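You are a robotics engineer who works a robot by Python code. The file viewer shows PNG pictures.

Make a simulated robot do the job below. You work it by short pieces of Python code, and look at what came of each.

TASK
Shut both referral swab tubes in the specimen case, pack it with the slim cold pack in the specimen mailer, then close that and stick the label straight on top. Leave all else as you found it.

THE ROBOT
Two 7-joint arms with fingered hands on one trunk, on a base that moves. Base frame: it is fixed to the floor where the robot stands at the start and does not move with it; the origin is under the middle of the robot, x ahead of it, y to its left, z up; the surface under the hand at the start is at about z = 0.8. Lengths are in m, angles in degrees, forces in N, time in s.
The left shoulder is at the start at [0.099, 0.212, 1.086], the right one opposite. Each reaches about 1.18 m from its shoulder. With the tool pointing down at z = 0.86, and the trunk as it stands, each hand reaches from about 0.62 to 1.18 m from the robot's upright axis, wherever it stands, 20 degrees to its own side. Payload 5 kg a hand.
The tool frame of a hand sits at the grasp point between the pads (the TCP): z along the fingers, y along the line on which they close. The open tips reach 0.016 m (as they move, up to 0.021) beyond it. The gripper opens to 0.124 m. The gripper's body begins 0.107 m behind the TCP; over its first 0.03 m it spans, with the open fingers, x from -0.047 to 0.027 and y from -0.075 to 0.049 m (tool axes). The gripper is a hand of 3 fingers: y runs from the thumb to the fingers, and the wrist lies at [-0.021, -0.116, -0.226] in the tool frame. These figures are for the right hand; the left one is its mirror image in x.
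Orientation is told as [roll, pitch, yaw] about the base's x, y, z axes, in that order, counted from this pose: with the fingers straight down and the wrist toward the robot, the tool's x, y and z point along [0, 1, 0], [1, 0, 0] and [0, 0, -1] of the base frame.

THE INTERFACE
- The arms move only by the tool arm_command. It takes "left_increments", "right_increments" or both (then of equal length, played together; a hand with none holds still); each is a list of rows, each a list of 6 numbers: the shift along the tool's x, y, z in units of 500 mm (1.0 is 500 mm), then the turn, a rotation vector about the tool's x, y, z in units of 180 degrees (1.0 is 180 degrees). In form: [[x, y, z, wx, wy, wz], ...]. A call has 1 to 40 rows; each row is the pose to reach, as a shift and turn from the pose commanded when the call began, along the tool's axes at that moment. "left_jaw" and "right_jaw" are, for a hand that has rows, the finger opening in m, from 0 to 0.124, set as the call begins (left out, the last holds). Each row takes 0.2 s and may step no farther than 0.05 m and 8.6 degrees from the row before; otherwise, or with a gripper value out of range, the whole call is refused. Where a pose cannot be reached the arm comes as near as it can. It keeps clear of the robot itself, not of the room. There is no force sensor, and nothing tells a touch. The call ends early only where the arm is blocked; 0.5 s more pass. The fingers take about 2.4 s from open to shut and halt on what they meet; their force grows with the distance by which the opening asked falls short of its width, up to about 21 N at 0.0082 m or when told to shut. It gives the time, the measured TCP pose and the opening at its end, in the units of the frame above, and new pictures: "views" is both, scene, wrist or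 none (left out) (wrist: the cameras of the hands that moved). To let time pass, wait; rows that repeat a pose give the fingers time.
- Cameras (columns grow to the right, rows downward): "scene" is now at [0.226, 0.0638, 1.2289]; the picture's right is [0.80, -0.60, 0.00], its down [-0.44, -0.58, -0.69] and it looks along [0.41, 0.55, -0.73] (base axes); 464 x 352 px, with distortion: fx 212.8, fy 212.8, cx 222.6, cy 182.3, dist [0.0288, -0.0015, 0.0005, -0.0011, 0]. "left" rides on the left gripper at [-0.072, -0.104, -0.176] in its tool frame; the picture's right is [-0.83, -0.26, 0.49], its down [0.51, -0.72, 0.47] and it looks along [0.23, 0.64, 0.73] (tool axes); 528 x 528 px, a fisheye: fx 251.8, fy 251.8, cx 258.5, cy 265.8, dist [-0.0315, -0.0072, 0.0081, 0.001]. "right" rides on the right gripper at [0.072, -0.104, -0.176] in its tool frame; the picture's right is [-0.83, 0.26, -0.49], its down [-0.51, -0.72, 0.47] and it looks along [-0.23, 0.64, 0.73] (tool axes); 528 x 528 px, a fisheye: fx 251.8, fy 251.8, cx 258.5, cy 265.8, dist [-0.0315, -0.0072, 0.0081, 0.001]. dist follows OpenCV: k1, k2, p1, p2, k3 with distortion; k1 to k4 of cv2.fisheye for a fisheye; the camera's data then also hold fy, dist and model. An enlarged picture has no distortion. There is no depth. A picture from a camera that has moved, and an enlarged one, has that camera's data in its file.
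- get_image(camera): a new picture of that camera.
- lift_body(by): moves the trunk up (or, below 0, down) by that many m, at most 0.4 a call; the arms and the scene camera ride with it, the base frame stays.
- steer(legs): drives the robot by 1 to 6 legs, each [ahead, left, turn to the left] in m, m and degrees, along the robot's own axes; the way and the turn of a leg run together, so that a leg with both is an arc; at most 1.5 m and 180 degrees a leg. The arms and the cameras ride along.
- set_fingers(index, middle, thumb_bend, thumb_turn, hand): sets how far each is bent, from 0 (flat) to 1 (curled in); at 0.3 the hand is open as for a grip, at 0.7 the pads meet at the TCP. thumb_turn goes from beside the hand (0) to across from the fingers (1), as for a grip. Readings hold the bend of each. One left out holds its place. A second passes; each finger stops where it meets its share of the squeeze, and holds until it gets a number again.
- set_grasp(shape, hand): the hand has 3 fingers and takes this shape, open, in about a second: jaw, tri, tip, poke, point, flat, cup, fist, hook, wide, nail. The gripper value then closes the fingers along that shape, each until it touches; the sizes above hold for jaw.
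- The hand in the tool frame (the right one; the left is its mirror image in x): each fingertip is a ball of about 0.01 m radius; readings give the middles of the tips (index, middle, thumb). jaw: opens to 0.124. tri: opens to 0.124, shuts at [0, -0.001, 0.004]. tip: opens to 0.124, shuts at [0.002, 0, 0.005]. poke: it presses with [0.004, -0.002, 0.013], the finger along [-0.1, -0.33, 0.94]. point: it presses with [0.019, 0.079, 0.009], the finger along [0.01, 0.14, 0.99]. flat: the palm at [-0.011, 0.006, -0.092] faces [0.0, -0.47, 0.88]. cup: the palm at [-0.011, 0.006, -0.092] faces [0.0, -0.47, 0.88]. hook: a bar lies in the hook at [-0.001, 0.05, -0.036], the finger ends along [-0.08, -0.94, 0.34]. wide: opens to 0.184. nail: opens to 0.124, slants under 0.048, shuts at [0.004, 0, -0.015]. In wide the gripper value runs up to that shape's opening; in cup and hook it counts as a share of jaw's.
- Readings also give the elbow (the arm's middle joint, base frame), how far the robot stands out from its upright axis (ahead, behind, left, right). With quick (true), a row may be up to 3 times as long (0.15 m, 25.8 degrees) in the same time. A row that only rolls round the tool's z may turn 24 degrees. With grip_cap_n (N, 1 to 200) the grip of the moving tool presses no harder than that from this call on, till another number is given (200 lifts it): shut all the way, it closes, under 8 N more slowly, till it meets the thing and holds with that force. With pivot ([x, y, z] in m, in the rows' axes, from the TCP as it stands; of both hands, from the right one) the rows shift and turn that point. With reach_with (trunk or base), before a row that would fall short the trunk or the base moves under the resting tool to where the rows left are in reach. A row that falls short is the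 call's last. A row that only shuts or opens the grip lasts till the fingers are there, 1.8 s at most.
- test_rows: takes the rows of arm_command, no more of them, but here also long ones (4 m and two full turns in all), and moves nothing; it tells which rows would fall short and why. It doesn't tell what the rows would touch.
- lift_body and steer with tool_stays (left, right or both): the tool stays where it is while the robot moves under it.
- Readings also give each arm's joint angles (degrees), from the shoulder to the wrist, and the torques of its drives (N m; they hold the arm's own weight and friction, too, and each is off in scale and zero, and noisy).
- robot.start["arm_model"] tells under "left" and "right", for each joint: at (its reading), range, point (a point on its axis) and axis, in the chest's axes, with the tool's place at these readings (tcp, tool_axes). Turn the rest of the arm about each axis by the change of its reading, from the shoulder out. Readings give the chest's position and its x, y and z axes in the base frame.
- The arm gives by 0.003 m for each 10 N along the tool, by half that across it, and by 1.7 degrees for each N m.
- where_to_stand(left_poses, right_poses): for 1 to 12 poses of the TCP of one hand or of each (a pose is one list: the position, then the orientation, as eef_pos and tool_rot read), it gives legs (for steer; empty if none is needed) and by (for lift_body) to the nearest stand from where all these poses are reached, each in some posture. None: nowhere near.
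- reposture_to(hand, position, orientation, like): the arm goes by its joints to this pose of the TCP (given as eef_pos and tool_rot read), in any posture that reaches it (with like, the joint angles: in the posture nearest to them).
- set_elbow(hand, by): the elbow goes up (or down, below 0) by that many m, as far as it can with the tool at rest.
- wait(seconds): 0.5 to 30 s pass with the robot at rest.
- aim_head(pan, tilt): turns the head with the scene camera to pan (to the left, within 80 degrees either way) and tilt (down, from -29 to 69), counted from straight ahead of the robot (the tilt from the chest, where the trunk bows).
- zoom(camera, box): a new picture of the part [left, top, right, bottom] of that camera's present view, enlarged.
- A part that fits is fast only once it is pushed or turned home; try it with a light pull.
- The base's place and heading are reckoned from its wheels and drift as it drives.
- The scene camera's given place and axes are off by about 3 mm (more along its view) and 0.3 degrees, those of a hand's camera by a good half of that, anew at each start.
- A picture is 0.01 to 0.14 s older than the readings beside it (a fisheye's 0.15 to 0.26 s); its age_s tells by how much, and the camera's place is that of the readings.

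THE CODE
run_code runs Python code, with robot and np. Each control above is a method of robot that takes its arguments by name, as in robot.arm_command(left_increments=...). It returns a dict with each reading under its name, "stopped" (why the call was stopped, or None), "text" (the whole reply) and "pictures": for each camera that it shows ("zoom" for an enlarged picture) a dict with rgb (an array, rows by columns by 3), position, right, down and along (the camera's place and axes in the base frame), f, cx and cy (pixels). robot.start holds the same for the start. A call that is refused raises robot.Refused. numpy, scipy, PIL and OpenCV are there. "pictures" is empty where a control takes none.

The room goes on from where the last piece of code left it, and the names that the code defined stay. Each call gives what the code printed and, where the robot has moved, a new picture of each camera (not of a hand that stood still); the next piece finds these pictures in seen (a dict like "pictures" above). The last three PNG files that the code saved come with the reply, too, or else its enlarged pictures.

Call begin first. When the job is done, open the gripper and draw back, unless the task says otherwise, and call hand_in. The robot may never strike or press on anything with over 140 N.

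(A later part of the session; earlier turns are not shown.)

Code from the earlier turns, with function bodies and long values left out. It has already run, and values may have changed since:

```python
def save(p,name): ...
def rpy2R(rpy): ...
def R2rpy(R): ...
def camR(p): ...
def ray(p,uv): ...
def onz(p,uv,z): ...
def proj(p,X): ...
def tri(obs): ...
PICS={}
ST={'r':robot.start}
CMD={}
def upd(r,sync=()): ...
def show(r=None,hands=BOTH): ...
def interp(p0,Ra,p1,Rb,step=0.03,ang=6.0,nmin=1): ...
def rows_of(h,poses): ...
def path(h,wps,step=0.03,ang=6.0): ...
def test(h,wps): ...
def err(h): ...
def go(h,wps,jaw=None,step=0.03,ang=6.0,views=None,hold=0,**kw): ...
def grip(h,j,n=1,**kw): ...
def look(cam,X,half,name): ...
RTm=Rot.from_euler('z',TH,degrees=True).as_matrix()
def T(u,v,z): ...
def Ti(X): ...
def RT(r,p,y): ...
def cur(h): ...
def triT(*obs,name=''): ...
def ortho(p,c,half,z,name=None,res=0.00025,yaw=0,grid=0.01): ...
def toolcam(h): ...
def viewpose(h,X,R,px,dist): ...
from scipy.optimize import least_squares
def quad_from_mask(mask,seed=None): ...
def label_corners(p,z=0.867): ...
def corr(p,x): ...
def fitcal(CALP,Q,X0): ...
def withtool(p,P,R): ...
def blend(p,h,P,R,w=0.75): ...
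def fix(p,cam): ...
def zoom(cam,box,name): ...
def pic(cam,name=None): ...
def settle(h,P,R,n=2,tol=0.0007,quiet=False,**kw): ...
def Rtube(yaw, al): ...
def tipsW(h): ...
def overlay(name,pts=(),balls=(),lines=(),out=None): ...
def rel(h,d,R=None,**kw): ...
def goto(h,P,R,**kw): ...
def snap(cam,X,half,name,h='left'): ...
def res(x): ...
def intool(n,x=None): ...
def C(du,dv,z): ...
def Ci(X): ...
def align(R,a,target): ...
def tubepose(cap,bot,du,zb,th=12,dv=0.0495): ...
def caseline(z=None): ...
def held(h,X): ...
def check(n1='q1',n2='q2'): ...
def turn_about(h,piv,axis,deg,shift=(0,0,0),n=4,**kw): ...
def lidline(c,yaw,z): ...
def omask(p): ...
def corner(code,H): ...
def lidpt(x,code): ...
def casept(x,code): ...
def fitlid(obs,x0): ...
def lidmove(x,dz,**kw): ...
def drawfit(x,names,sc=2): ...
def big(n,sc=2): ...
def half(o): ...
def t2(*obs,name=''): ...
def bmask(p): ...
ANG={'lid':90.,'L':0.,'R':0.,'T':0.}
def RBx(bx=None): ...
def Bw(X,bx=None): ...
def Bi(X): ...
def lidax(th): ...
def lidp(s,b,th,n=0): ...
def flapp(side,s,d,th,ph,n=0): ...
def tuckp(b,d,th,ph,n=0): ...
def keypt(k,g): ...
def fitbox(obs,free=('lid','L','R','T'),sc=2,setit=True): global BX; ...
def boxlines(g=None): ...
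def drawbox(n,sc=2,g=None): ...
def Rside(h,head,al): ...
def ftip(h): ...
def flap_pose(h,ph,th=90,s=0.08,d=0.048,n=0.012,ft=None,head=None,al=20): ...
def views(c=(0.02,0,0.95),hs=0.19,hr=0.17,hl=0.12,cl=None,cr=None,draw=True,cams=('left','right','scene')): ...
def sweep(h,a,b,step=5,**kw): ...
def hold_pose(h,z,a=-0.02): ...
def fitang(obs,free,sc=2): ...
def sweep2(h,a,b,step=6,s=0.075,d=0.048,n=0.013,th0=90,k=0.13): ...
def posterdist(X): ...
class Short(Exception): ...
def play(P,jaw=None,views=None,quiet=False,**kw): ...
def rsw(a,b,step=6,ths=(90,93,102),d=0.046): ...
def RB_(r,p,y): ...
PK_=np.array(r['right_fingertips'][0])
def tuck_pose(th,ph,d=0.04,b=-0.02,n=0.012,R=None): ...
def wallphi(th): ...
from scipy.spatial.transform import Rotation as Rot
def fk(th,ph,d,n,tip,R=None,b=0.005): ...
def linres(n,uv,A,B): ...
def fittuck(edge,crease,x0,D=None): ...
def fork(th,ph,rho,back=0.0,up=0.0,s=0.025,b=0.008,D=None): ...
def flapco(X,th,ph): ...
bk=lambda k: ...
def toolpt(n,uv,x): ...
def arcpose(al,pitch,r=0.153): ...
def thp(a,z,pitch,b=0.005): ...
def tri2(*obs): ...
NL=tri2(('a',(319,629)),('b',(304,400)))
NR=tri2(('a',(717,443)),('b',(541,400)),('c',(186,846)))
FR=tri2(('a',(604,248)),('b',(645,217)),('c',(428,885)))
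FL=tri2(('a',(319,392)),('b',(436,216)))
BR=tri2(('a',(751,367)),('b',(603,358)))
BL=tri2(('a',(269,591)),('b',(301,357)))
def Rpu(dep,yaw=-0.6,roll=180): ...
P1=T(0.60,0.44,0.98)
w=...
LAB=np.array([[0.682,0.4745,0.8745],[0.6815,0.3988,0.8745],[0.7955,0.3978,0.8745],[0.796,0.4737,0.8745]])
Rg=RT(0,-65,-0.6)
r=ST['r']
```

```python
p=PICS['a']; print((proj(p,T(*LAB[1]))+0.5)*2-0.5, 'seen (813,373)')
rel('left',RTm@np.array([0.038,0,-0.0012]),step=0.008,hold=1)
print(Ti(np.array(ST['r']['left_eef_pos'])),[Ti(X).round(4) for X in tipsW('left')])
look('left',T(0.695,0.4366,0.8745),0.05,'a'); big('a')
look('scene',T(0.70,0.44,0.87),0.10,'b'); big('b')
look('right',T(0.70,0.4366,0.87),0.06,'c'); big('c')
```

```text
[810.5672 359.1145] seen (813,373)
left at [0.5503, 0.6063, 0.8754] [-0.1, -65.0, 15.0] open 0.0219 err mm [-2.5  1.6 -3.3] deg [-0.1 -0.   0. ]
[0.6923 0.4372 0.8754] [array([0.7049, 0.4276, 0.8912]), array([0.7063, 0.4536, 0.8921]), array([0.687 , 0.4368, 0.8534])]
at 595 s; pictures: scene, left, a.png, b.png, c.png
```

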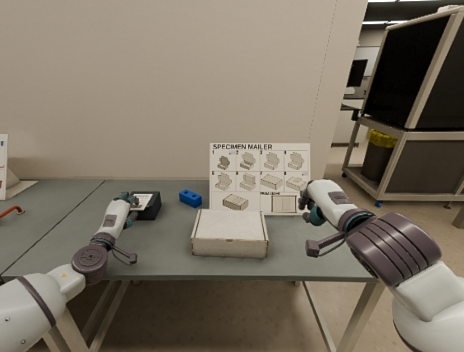

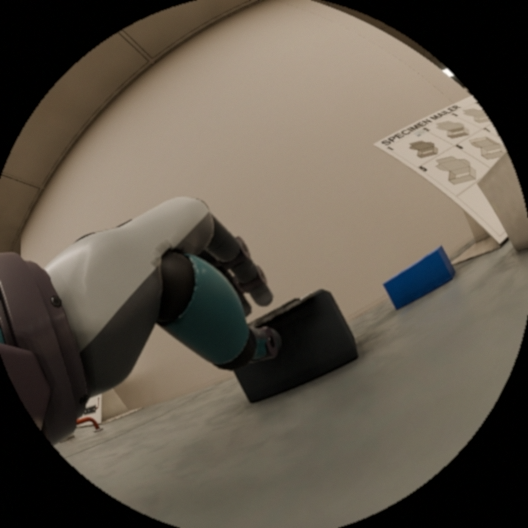

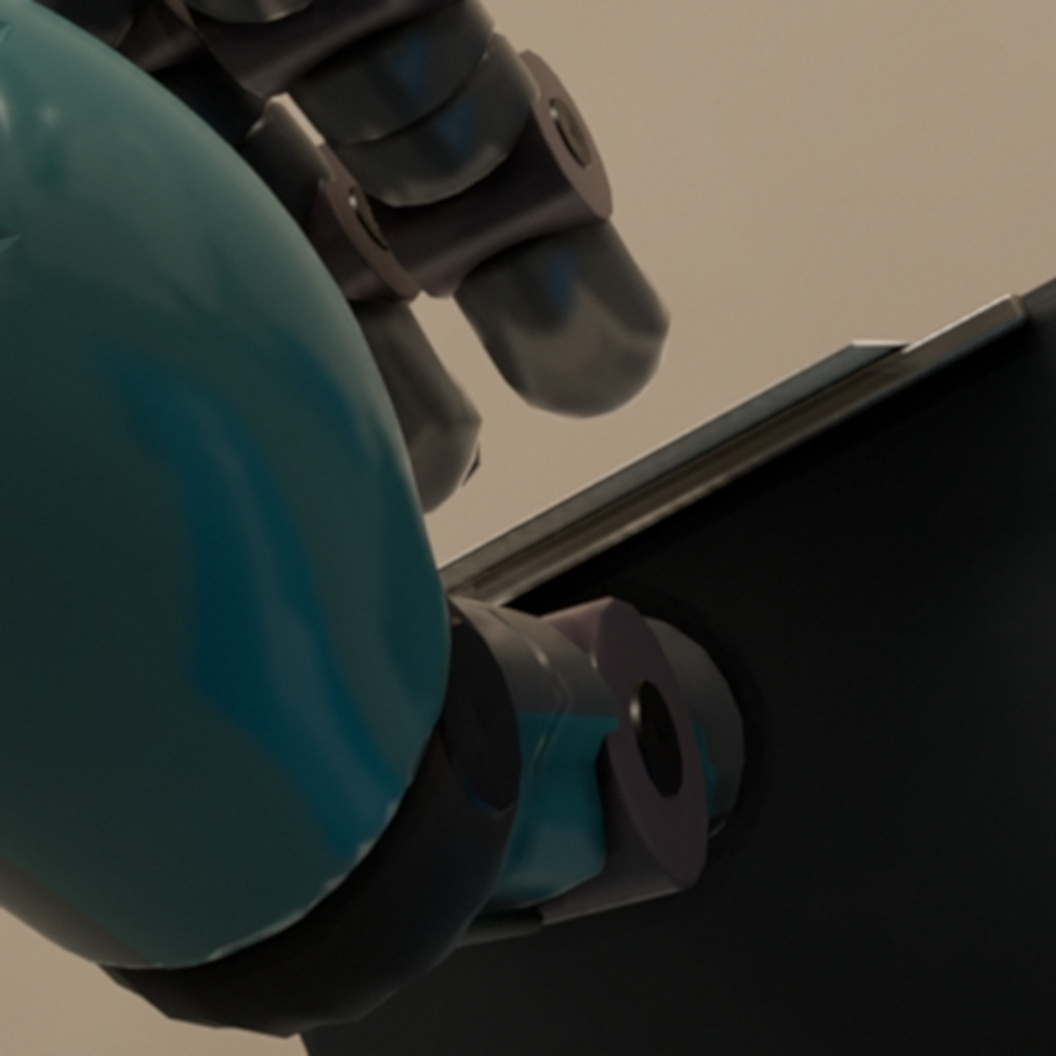

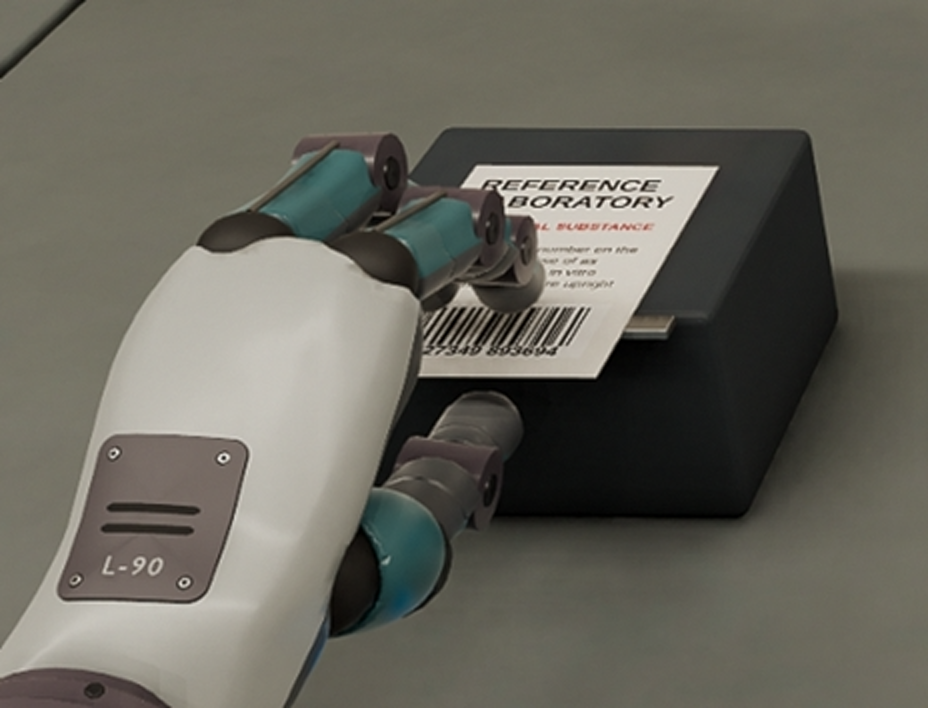

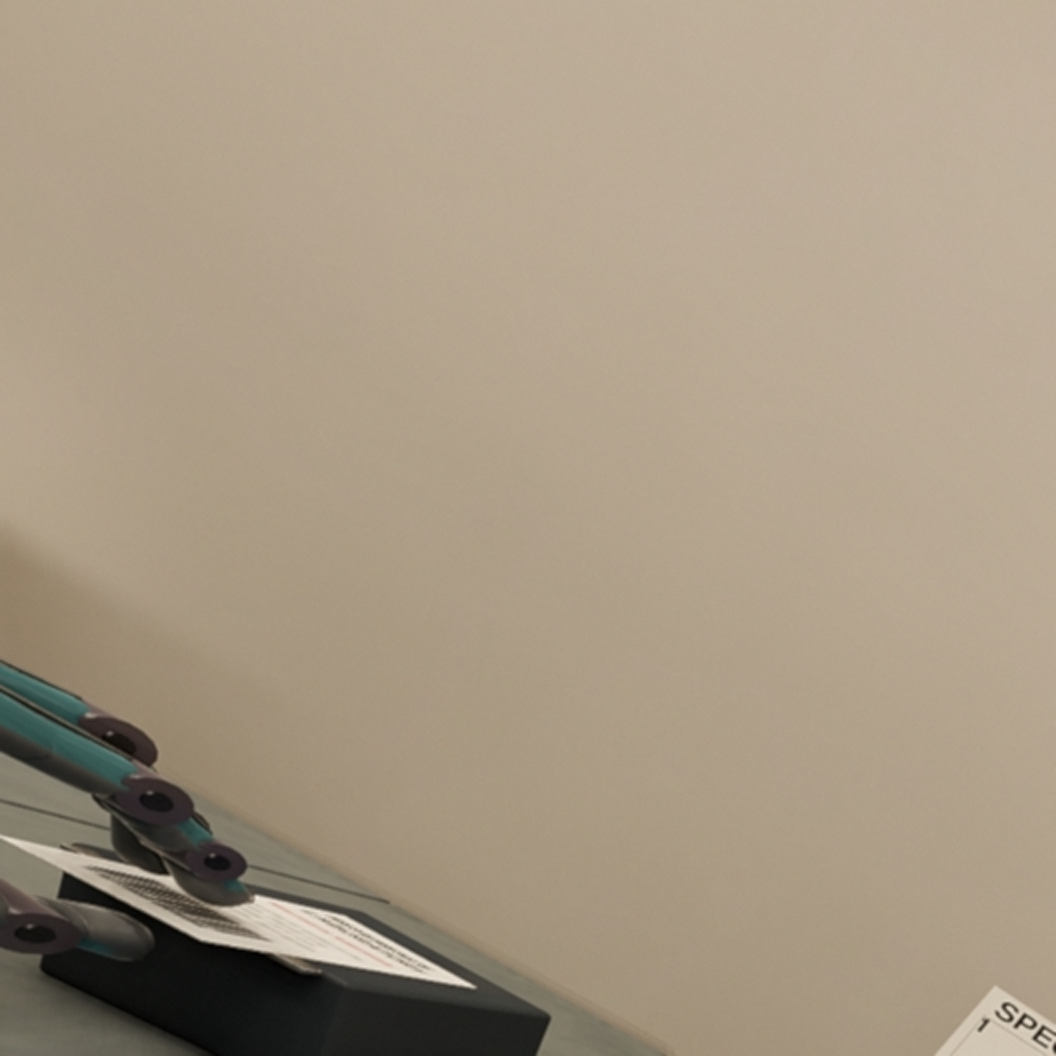

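```python
grip('left',0.007,4)
grip('left',0.0,8,grip_cap_n=8)
print(Ti(np.array(ST['r']['left_eef_pos'])),[Ti(X).round(4) for X in tipsW('left')],ST['r']['left_fingertips'],ST['r']['left_bend'])
look('left',T(0.695,0.4366,0.8745),0.05,'a'); big('a')
look('scene',T(0.72,0.44,0.87),0.10,'b'); big('b')
look('right',T(0.70,0.4366,0.87),0.06,'c'); big('c')
```

```text
left at [0.5505, 0.6062, 0.8755] [-0.1, -65.0, 15.0] open 0.0059 err mm [-2.3  1.5 -3.2] deg [-0.1 -0.   0. ]
left at [0.5518, 0.6061, 0.8761] [-0.2, -65.2, 15.0] open 0.0002 err mm [-1.   1.4 -2.6] deg [-0.1 -0.2 -0.1]
[0.6937 0.4366 0.8761] [array([0.7016, 0.4282, 0.8817]), array([0.7031, 0.4512, 0.8833]), array([0.6928, 0.4362, 0.8661])] [[-0.0083, 0.0084, 0.0049], [0.0147, 0.0104, 0.0053], [-0.0004, -0.0095, 0.0034]] [0.7, 0.7, 0.71, 1.0]
at 599 s; pictures: scene, left, a.png, b.png, c.png
```

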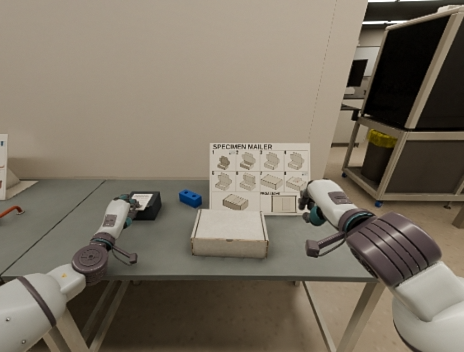

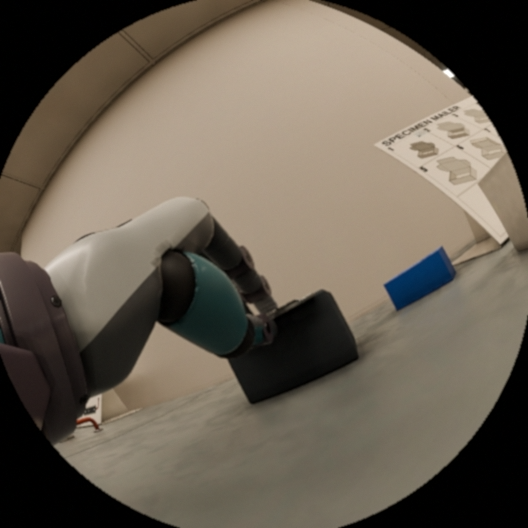

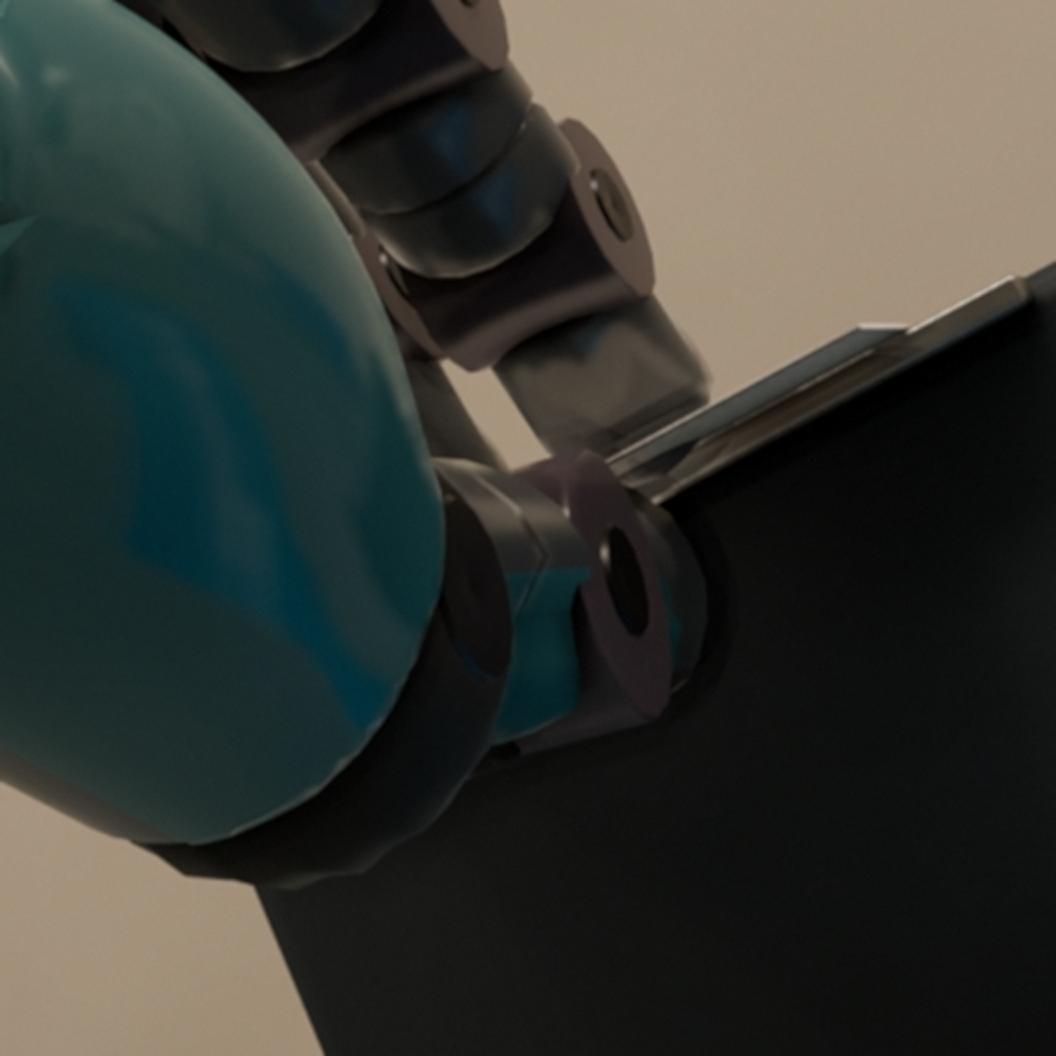

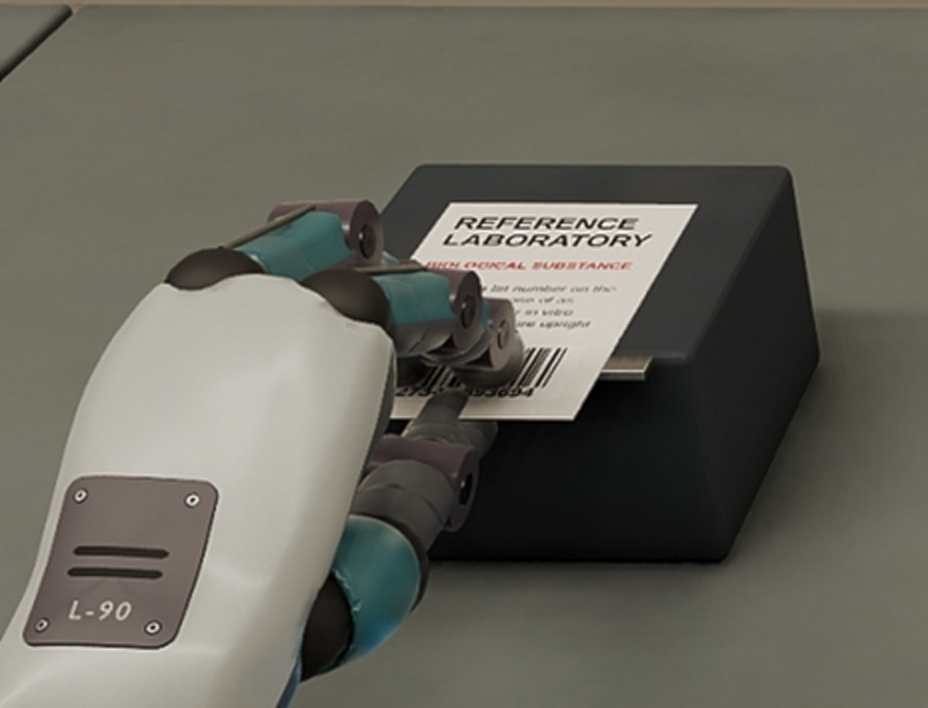

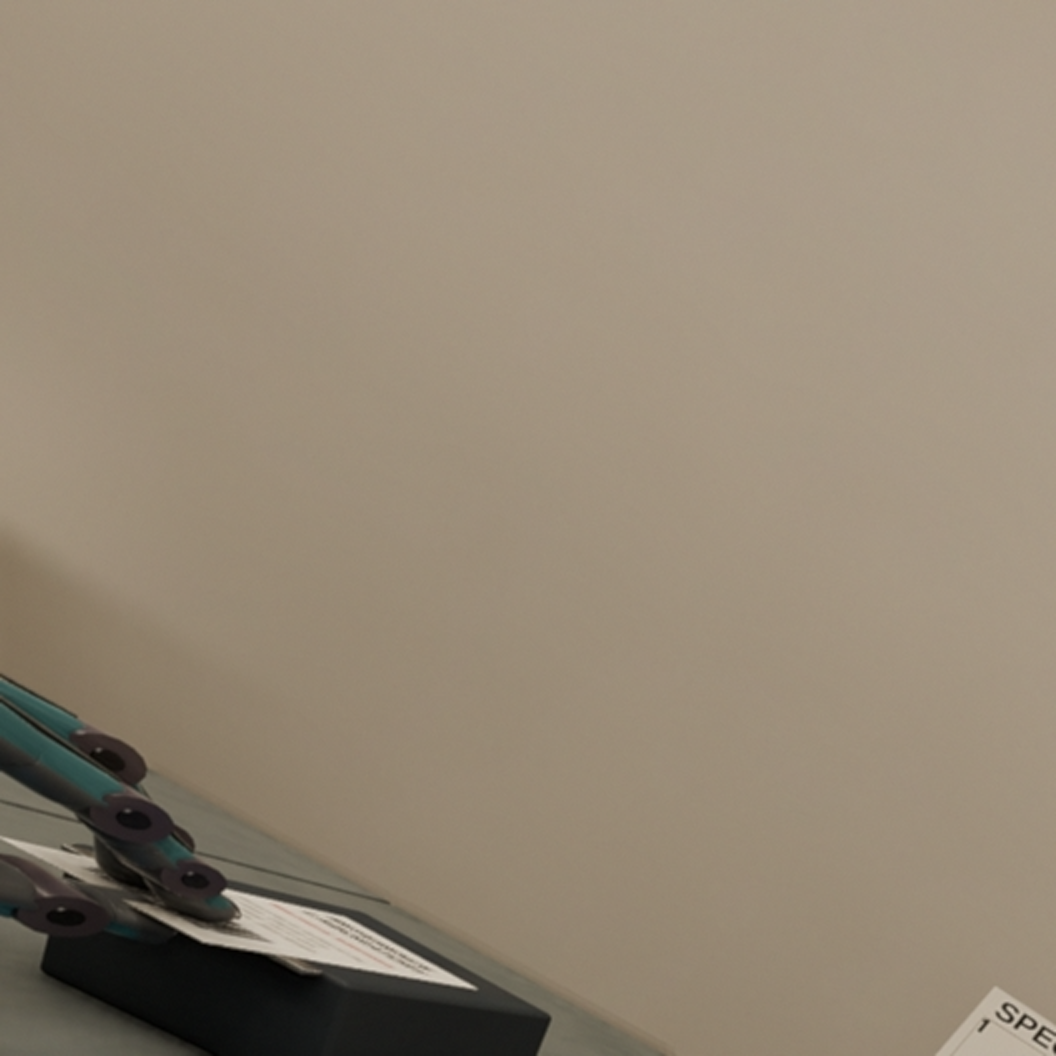

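```python
rel('left',np.array([0,0,0.008]),step=0.002,hold=2)
print(Ti(np.array(ST['r']['left_eef_pos'])),[Ti(X).round(4) for X in tipsW('left')],ST['r']['left_fingertips'])
look('left',T(0.71,0.4366,0.88),0.06,'a'); big('a')
look('scene',T(0.72,0.44,0.87),0.10,'b'); big('b')
look('right',T(0.74,0.4366,0.87),0.09,'c'); big('c')
```

```text
left at [0.5514, 0.6056, 0.8847] [-0.3, -65.1, 15.2] open 0.0003 err mm [-1.4  0.9 -2. ] deg [-0.1 -0.1  0. ]
[0.6932 0.4362 0.8847] [array([0.7011, 0.4279, 0.8903]), array([0.7013, 0.4505, 0.891 ]), array([0.6918, 0.4353, 0.8746])] [[-0.0083, 0.0084, 0.0049], [0.0143, 0.0091, 0.0046], [-0.0009, -0.0097, 0.003]]
at 601 s; pictures: scene, left, a.png, b.png, c.png
```

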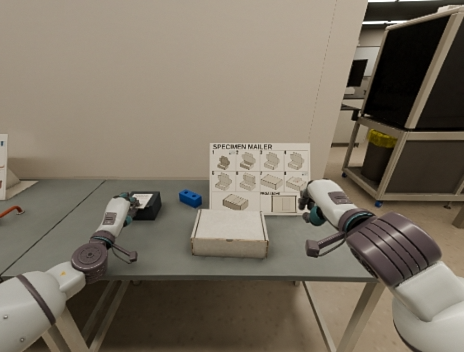

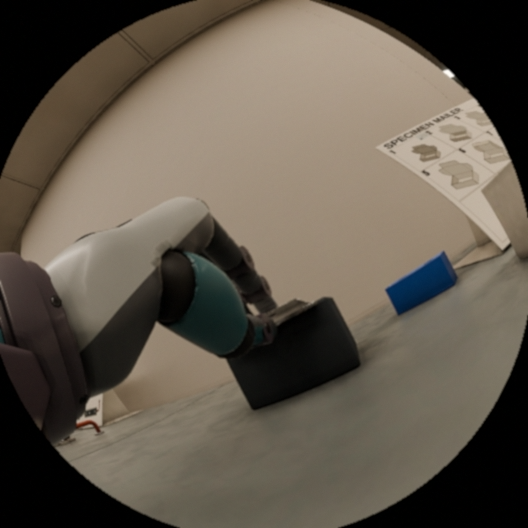

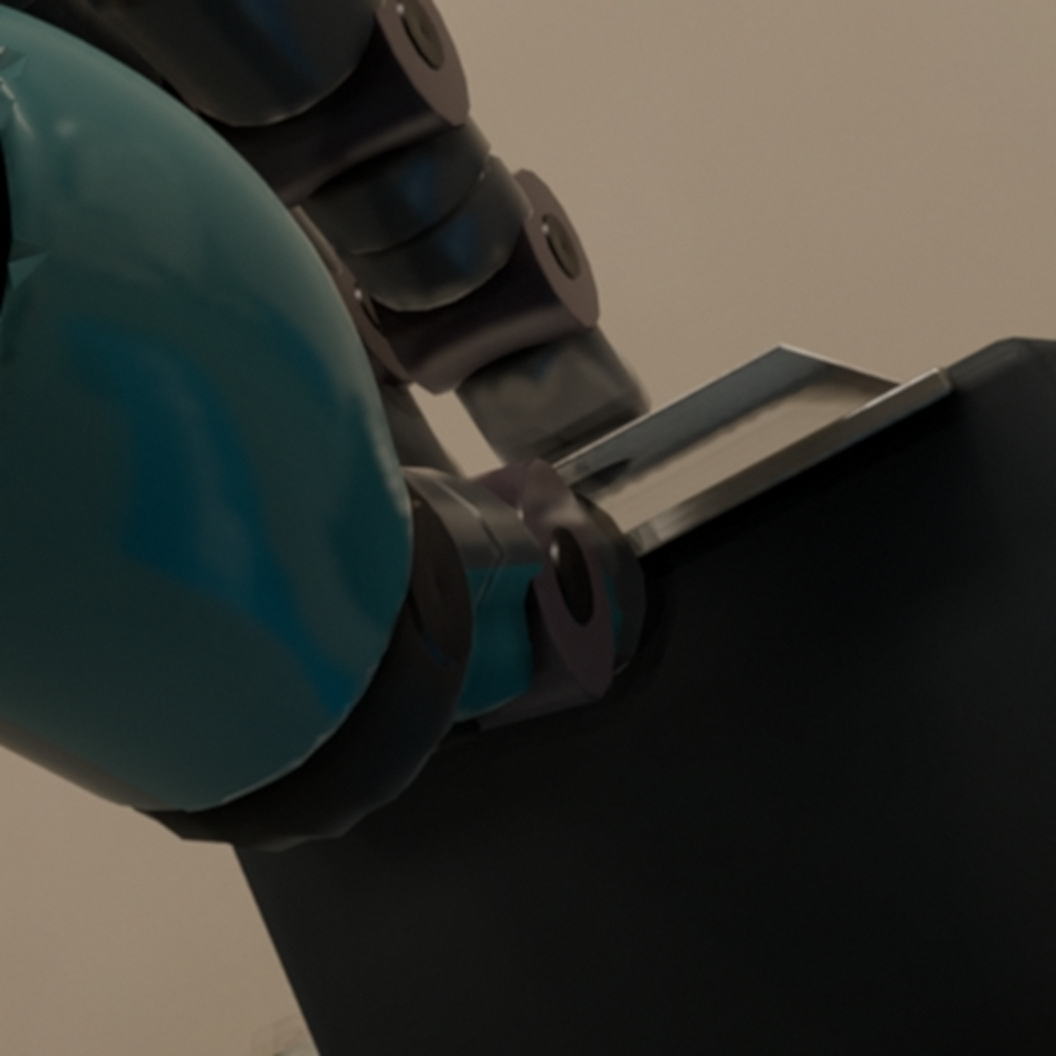

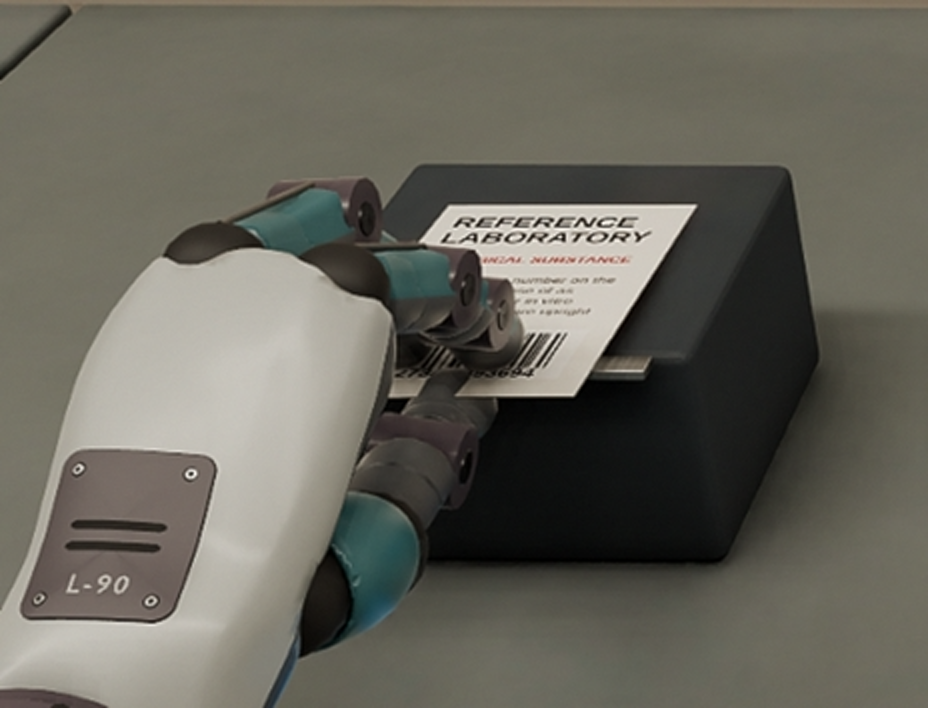

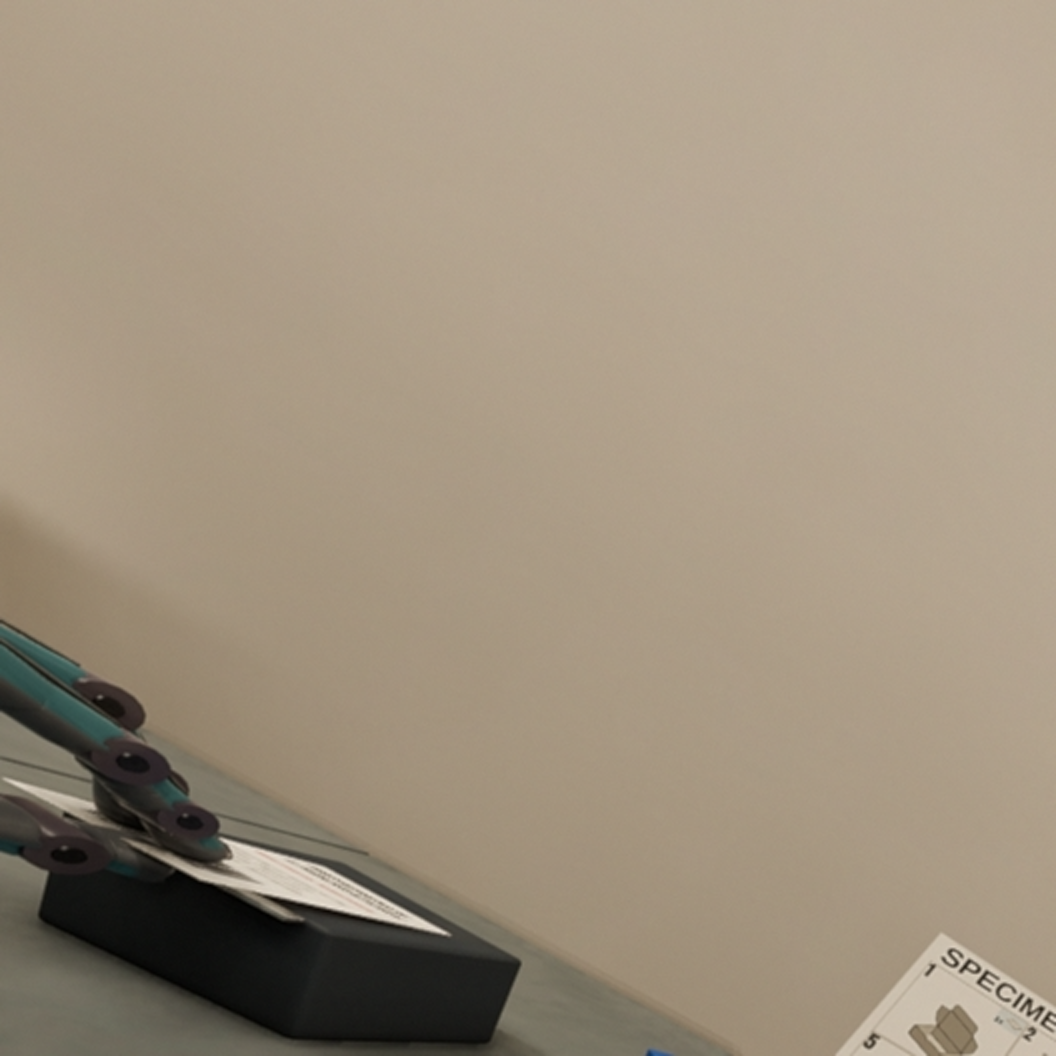

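```python
p,R=CMD['left']
w=[(p+RTm@np.array([0.1*(np.cos(np.radians(4.7))-np.cos(np.radians(t))),0,0.1*(np.sin(np.radians(t))-np.sin(np.radians(4.7)))]),R) for t in (9,13,17,21,25)]
w.append((w[-1][0]+np.array([0,0,0.012]),R))
go('left',w,step=0.004,hold=3)
print(Ti(np.array(ST['r']['left_eef_pos'])),ST['r']['left_fingertips'])
look('left',T(0.74,0.4366,0.90),0.08,'a'); big('a')
look('scene',T(0.73,0.44,0.89),0.10,'b'); big('b')
look('right',T(0.74,0.4366,0.89),0.09,'c'); big('c')
```

```text
left at [0.5607, 0.6086, 0.9297] [-0.3, -65.0, 15.1] open 0.001 err mm [-0.8  1.5 -3.1] deg [-0.2 -0.  -0.1]
[0.7029 0.4366 0.9297] [[-0.0076, 0.0079, 0.0045], [0.0151, 0.0093, 0.0043], [0.0004, -0.0089, 0.0032]]
at 604 s; pictures: scene, left, a.png, b.png, c.png
```

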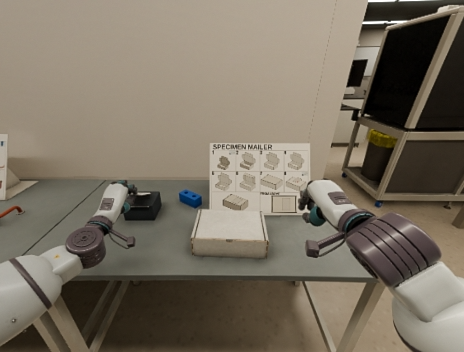

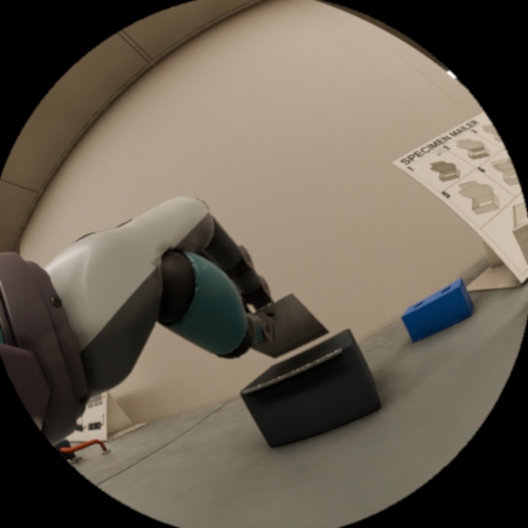

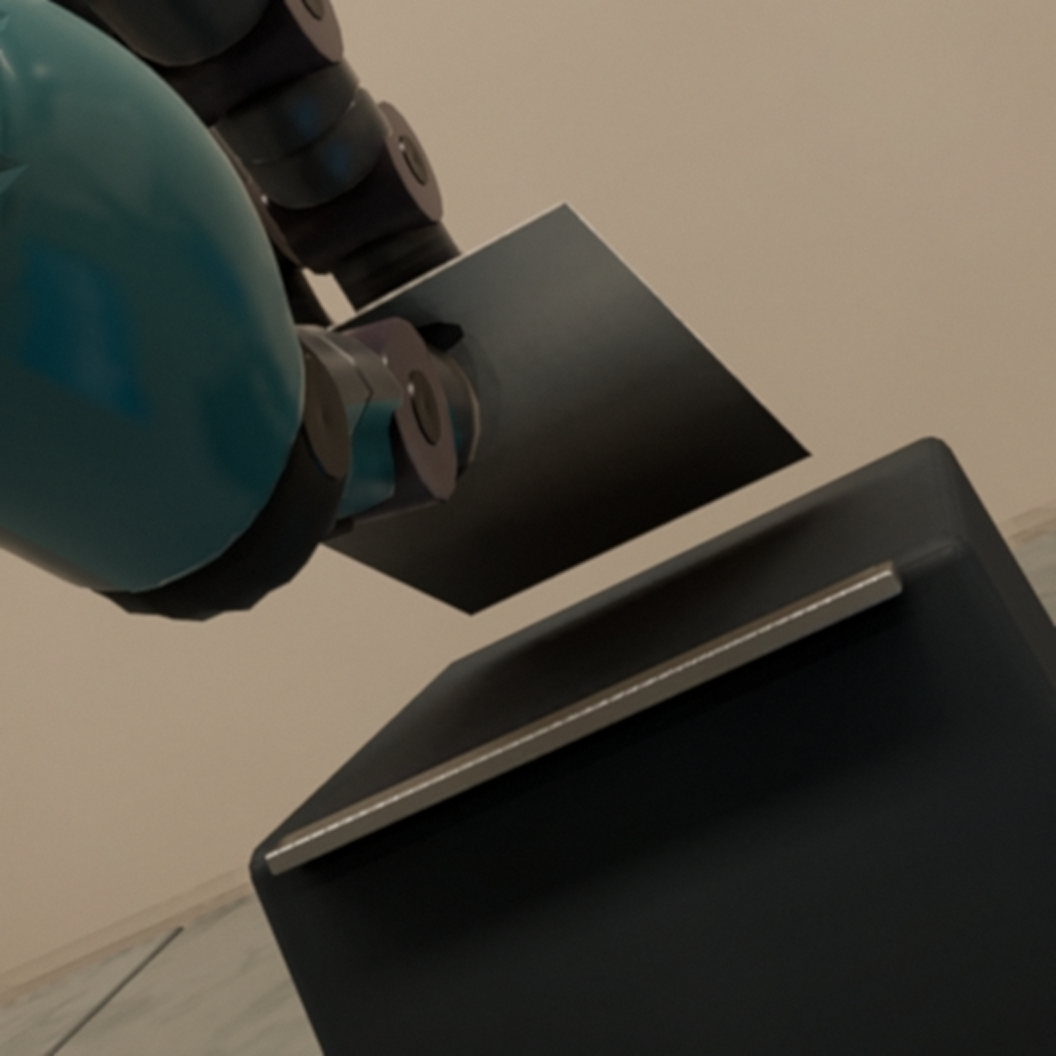

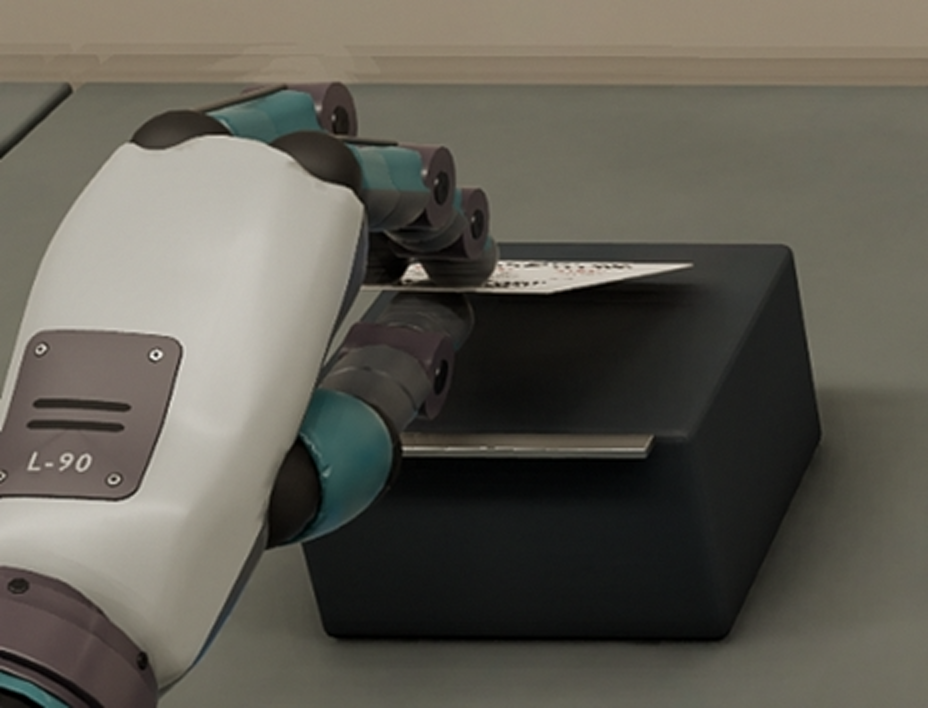

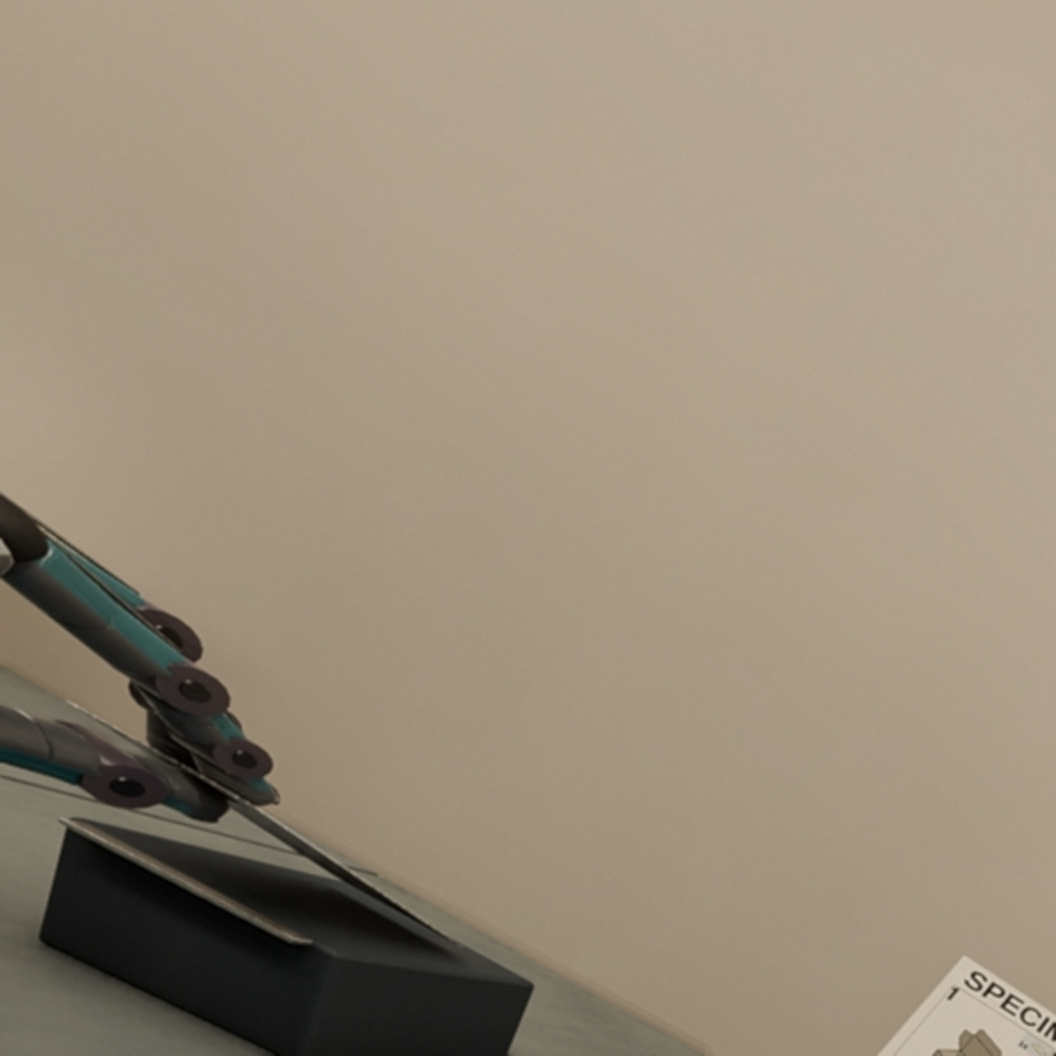

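```python
LW_,LLn=0.076,0.114
LC={'NL':np.array([-LLn/2,LW_/2,0]),'NR':np.array([-LLn/2,-LW_/2,0]),'FR':np.array([LLn/2,-LW_/2,0]),'FL':np.array([LLn/2,LW_/2,0])}
def fitlabel(obs,C0,R0,sc=2):
    def pose(x): return C0+x[:3],Rot.from_rotvec(x[3:]).as_matrix()@R0
    def res(x):
        C,R=pose(x); out=[]
        for n,d in obs.items():
            p=PICS[n]
            for k,uv in d.items():
                X=C+R@LC[k]; dep=(X-p['position'])@p['along']; out+=list((proj(p,X)-((np.array(uv)+0.5)/sc-0.5))/p['f']*dep*1000)
        return np.r_[out,x[:3]*10,x[3:]]
    s=least_squares(res,np.zeros(6)); C,R=pose(s.x); print('res mm',s.fun[:-6].round(1)); return C,R
def intool(C,R,h='left'):
    r=ST['r']; Rm=rpy2R(r[h+'_tool_rot']); return Rm.T@(C-np.array(r[h+'_eef_pos'])),Rm.T@R
C,R=fitlabel({'a':{'NR':(566,204),'FR':(811,455),'FL':(472,615)},'b':{'NR':(552,293),'FR':(692,265)}},T(0.745,0.4366,0.91),RTm@Rot.from_euler('y',25,degrees=True).as_matrix())
print(Ti(C),Rot.from_matrix(RTm.T@R).as_euler('xyz',degrees=True))
Ct,Rt=intool(C,R); print(Ct,Rt.round(3))
im0=np.asarray(PICS['a']['rgb']).astype(int)
upd(robot.wait(seconds=4))
look('left',T(0.74,0.4366,0.90),0.08,'a2'); big('a2')
```

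```text
res mm [ 0.1 -0.1 -0.2  0.2 -0.5  0.1 -0.3  0.   0.9 -0.1]
[0.7446 0.4362 0.9068] [ 0.6365 26.898  -0.8178]
[ 0.0001 -0.0031  0.0474] [[-0.001  1.    -0.014]
 [-0.033  0.014  0.999]
 [ 0.999  0.002  0.033]]
at 608 s; pictures: scene, a2.png
```

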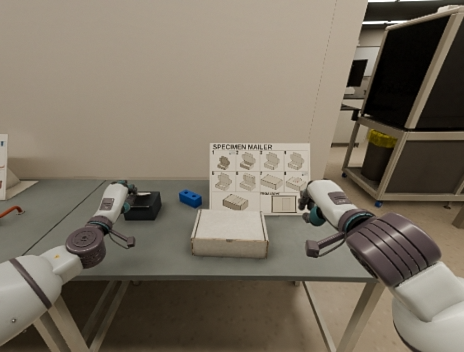

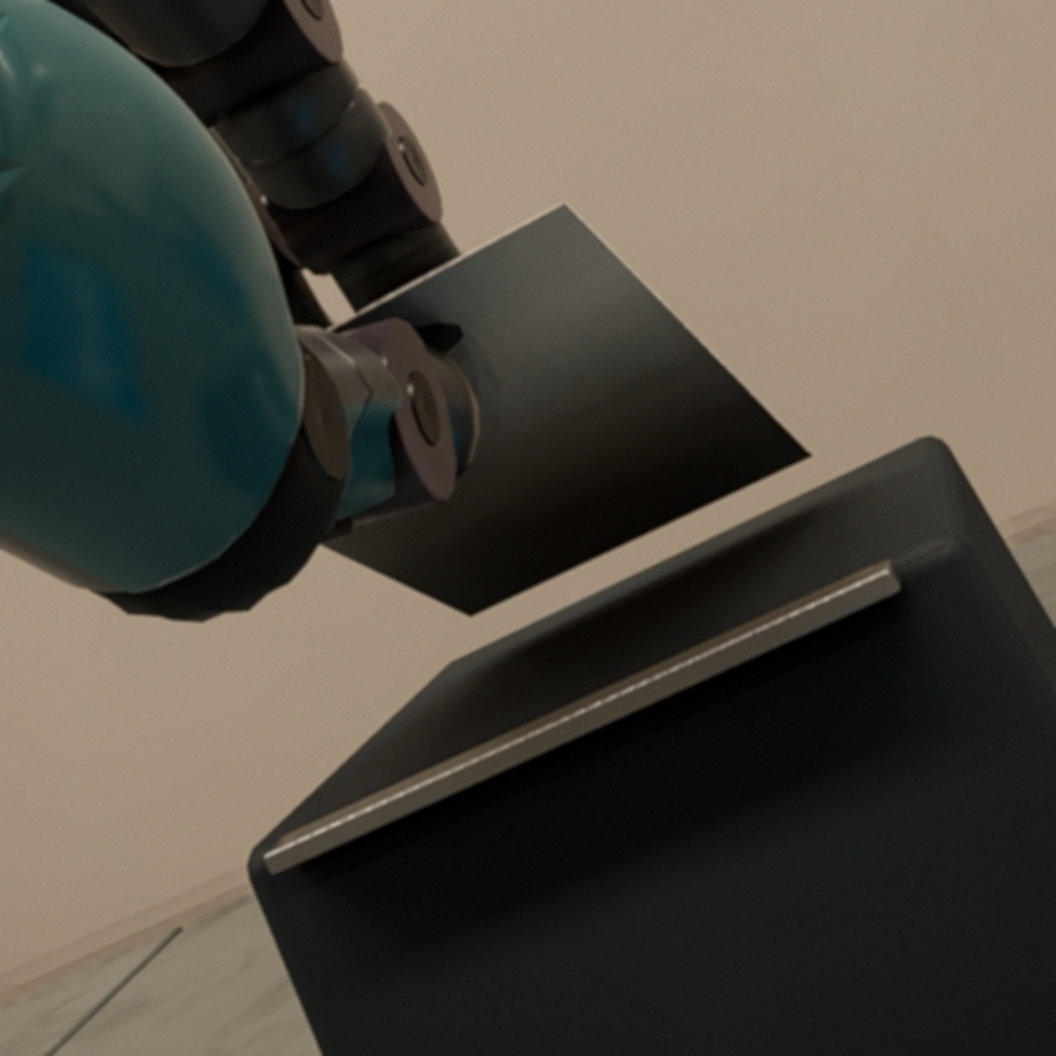

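```python
def labpose(afar,b,zfar,tilt,yaw=0.0,roll=0.0):
    Rl=RBx()@Rot.from_euler('xyz',[roll,tilt,yaw],degrees=True).as_matrix()
    C=Bw([afar,b,zfar])-Rl@np.array([LLn/2,0,0])
    R=Rl@Rt.T; return C-R@Ct,R
BL_=-0.0197
p,R=CMD['left']
wl=[(p+RTm@np.array([-0.02,0,0.02]),R),(T(0.60,0.38,0.96),R),labpose(0.058,BL_,0.905,27)]
print(test('left',wl+[labpose(0.058,BL_,0.877,27),labpose(0.058,BL_,0.877,35)]))
Rp=RB_(0,-15,65)
def pk(a,b,z,R=None): R=Rp if R is None else R; return Bw([a,b,z])-R@PK_,R
wr=[(T(0.56,-0.14,1.02),RT(0,-30,30)),pk(0.05,-0.10,0.98)]
print(test('right',wr+[pk(0.05,BL_,0.885),pk(-0.05,BL_,0.885)]))
print(Ti(Bw([0.05,-0.10,0.98])),posterdist(Bw([0.05+0.05,-0.06,0.96])))
```

```text
every row is in reach
left fingertips at the last pose, as now bent (base frame): [[0.547, 0.208, 0.942], [0.543, 0.231, 0.942], [0.536, 0.214, 0.928]]
every row is in reach
right fingertips at the last pose, as now bent (base frame): [[0.511, 0.216, 0.888], [0.533, 0.211, 0.888], [0.513, 0.189, 0.882]]
[ 0.6469 -0.0231  0.98  ] 0.11516885218062978
at 608 s; pictures: scene
```

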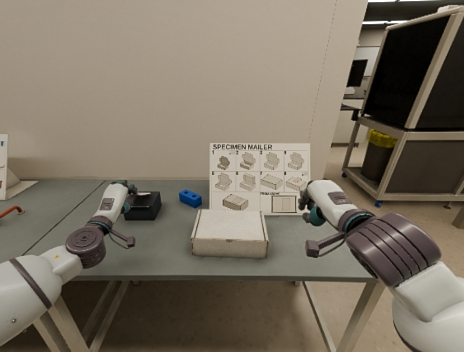

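```python
upd(robot.set_grasp(shape='poke',hand='right'))
go('right',wr,step=0.03,ang=6,hold=1); show()
ANG.update(lid=-1.5,T=90)
views(c=(0,0,0.875),hr=0.15,hs=0.15,cams=('right','scene'),draw=False)
```

```text
right at [0.6295, 0.144, 0.9841] [0.3, -15.1, 77.2] open 0.0002 err mm [-2.3  0.7  0.5] deg [0.2 0.3 0.3]
t 612.8 stopped None base [-0.2382, 0.041, 15.6]
  left [0.56, 0.6072, 0.9299] [-0.3, -65.0, 15.1] open 0.001 J [66.8, 52.2, -43.4, 99.9, -47.7, -33.9, 103.0] elb [-0.1195, 0.6708, 0.916]
  right [0.6295, 0.144, 0.9841] [0.3, -15.1, 77.2] open 0.0002 J [90.6, 33.8, -34.7, 85.5, 82.7, -74.2, -28.7] elb [0.3138, -0.2845, 0.9684]
at 613 s; pictures: scene, right, mr.png, ms.png
```

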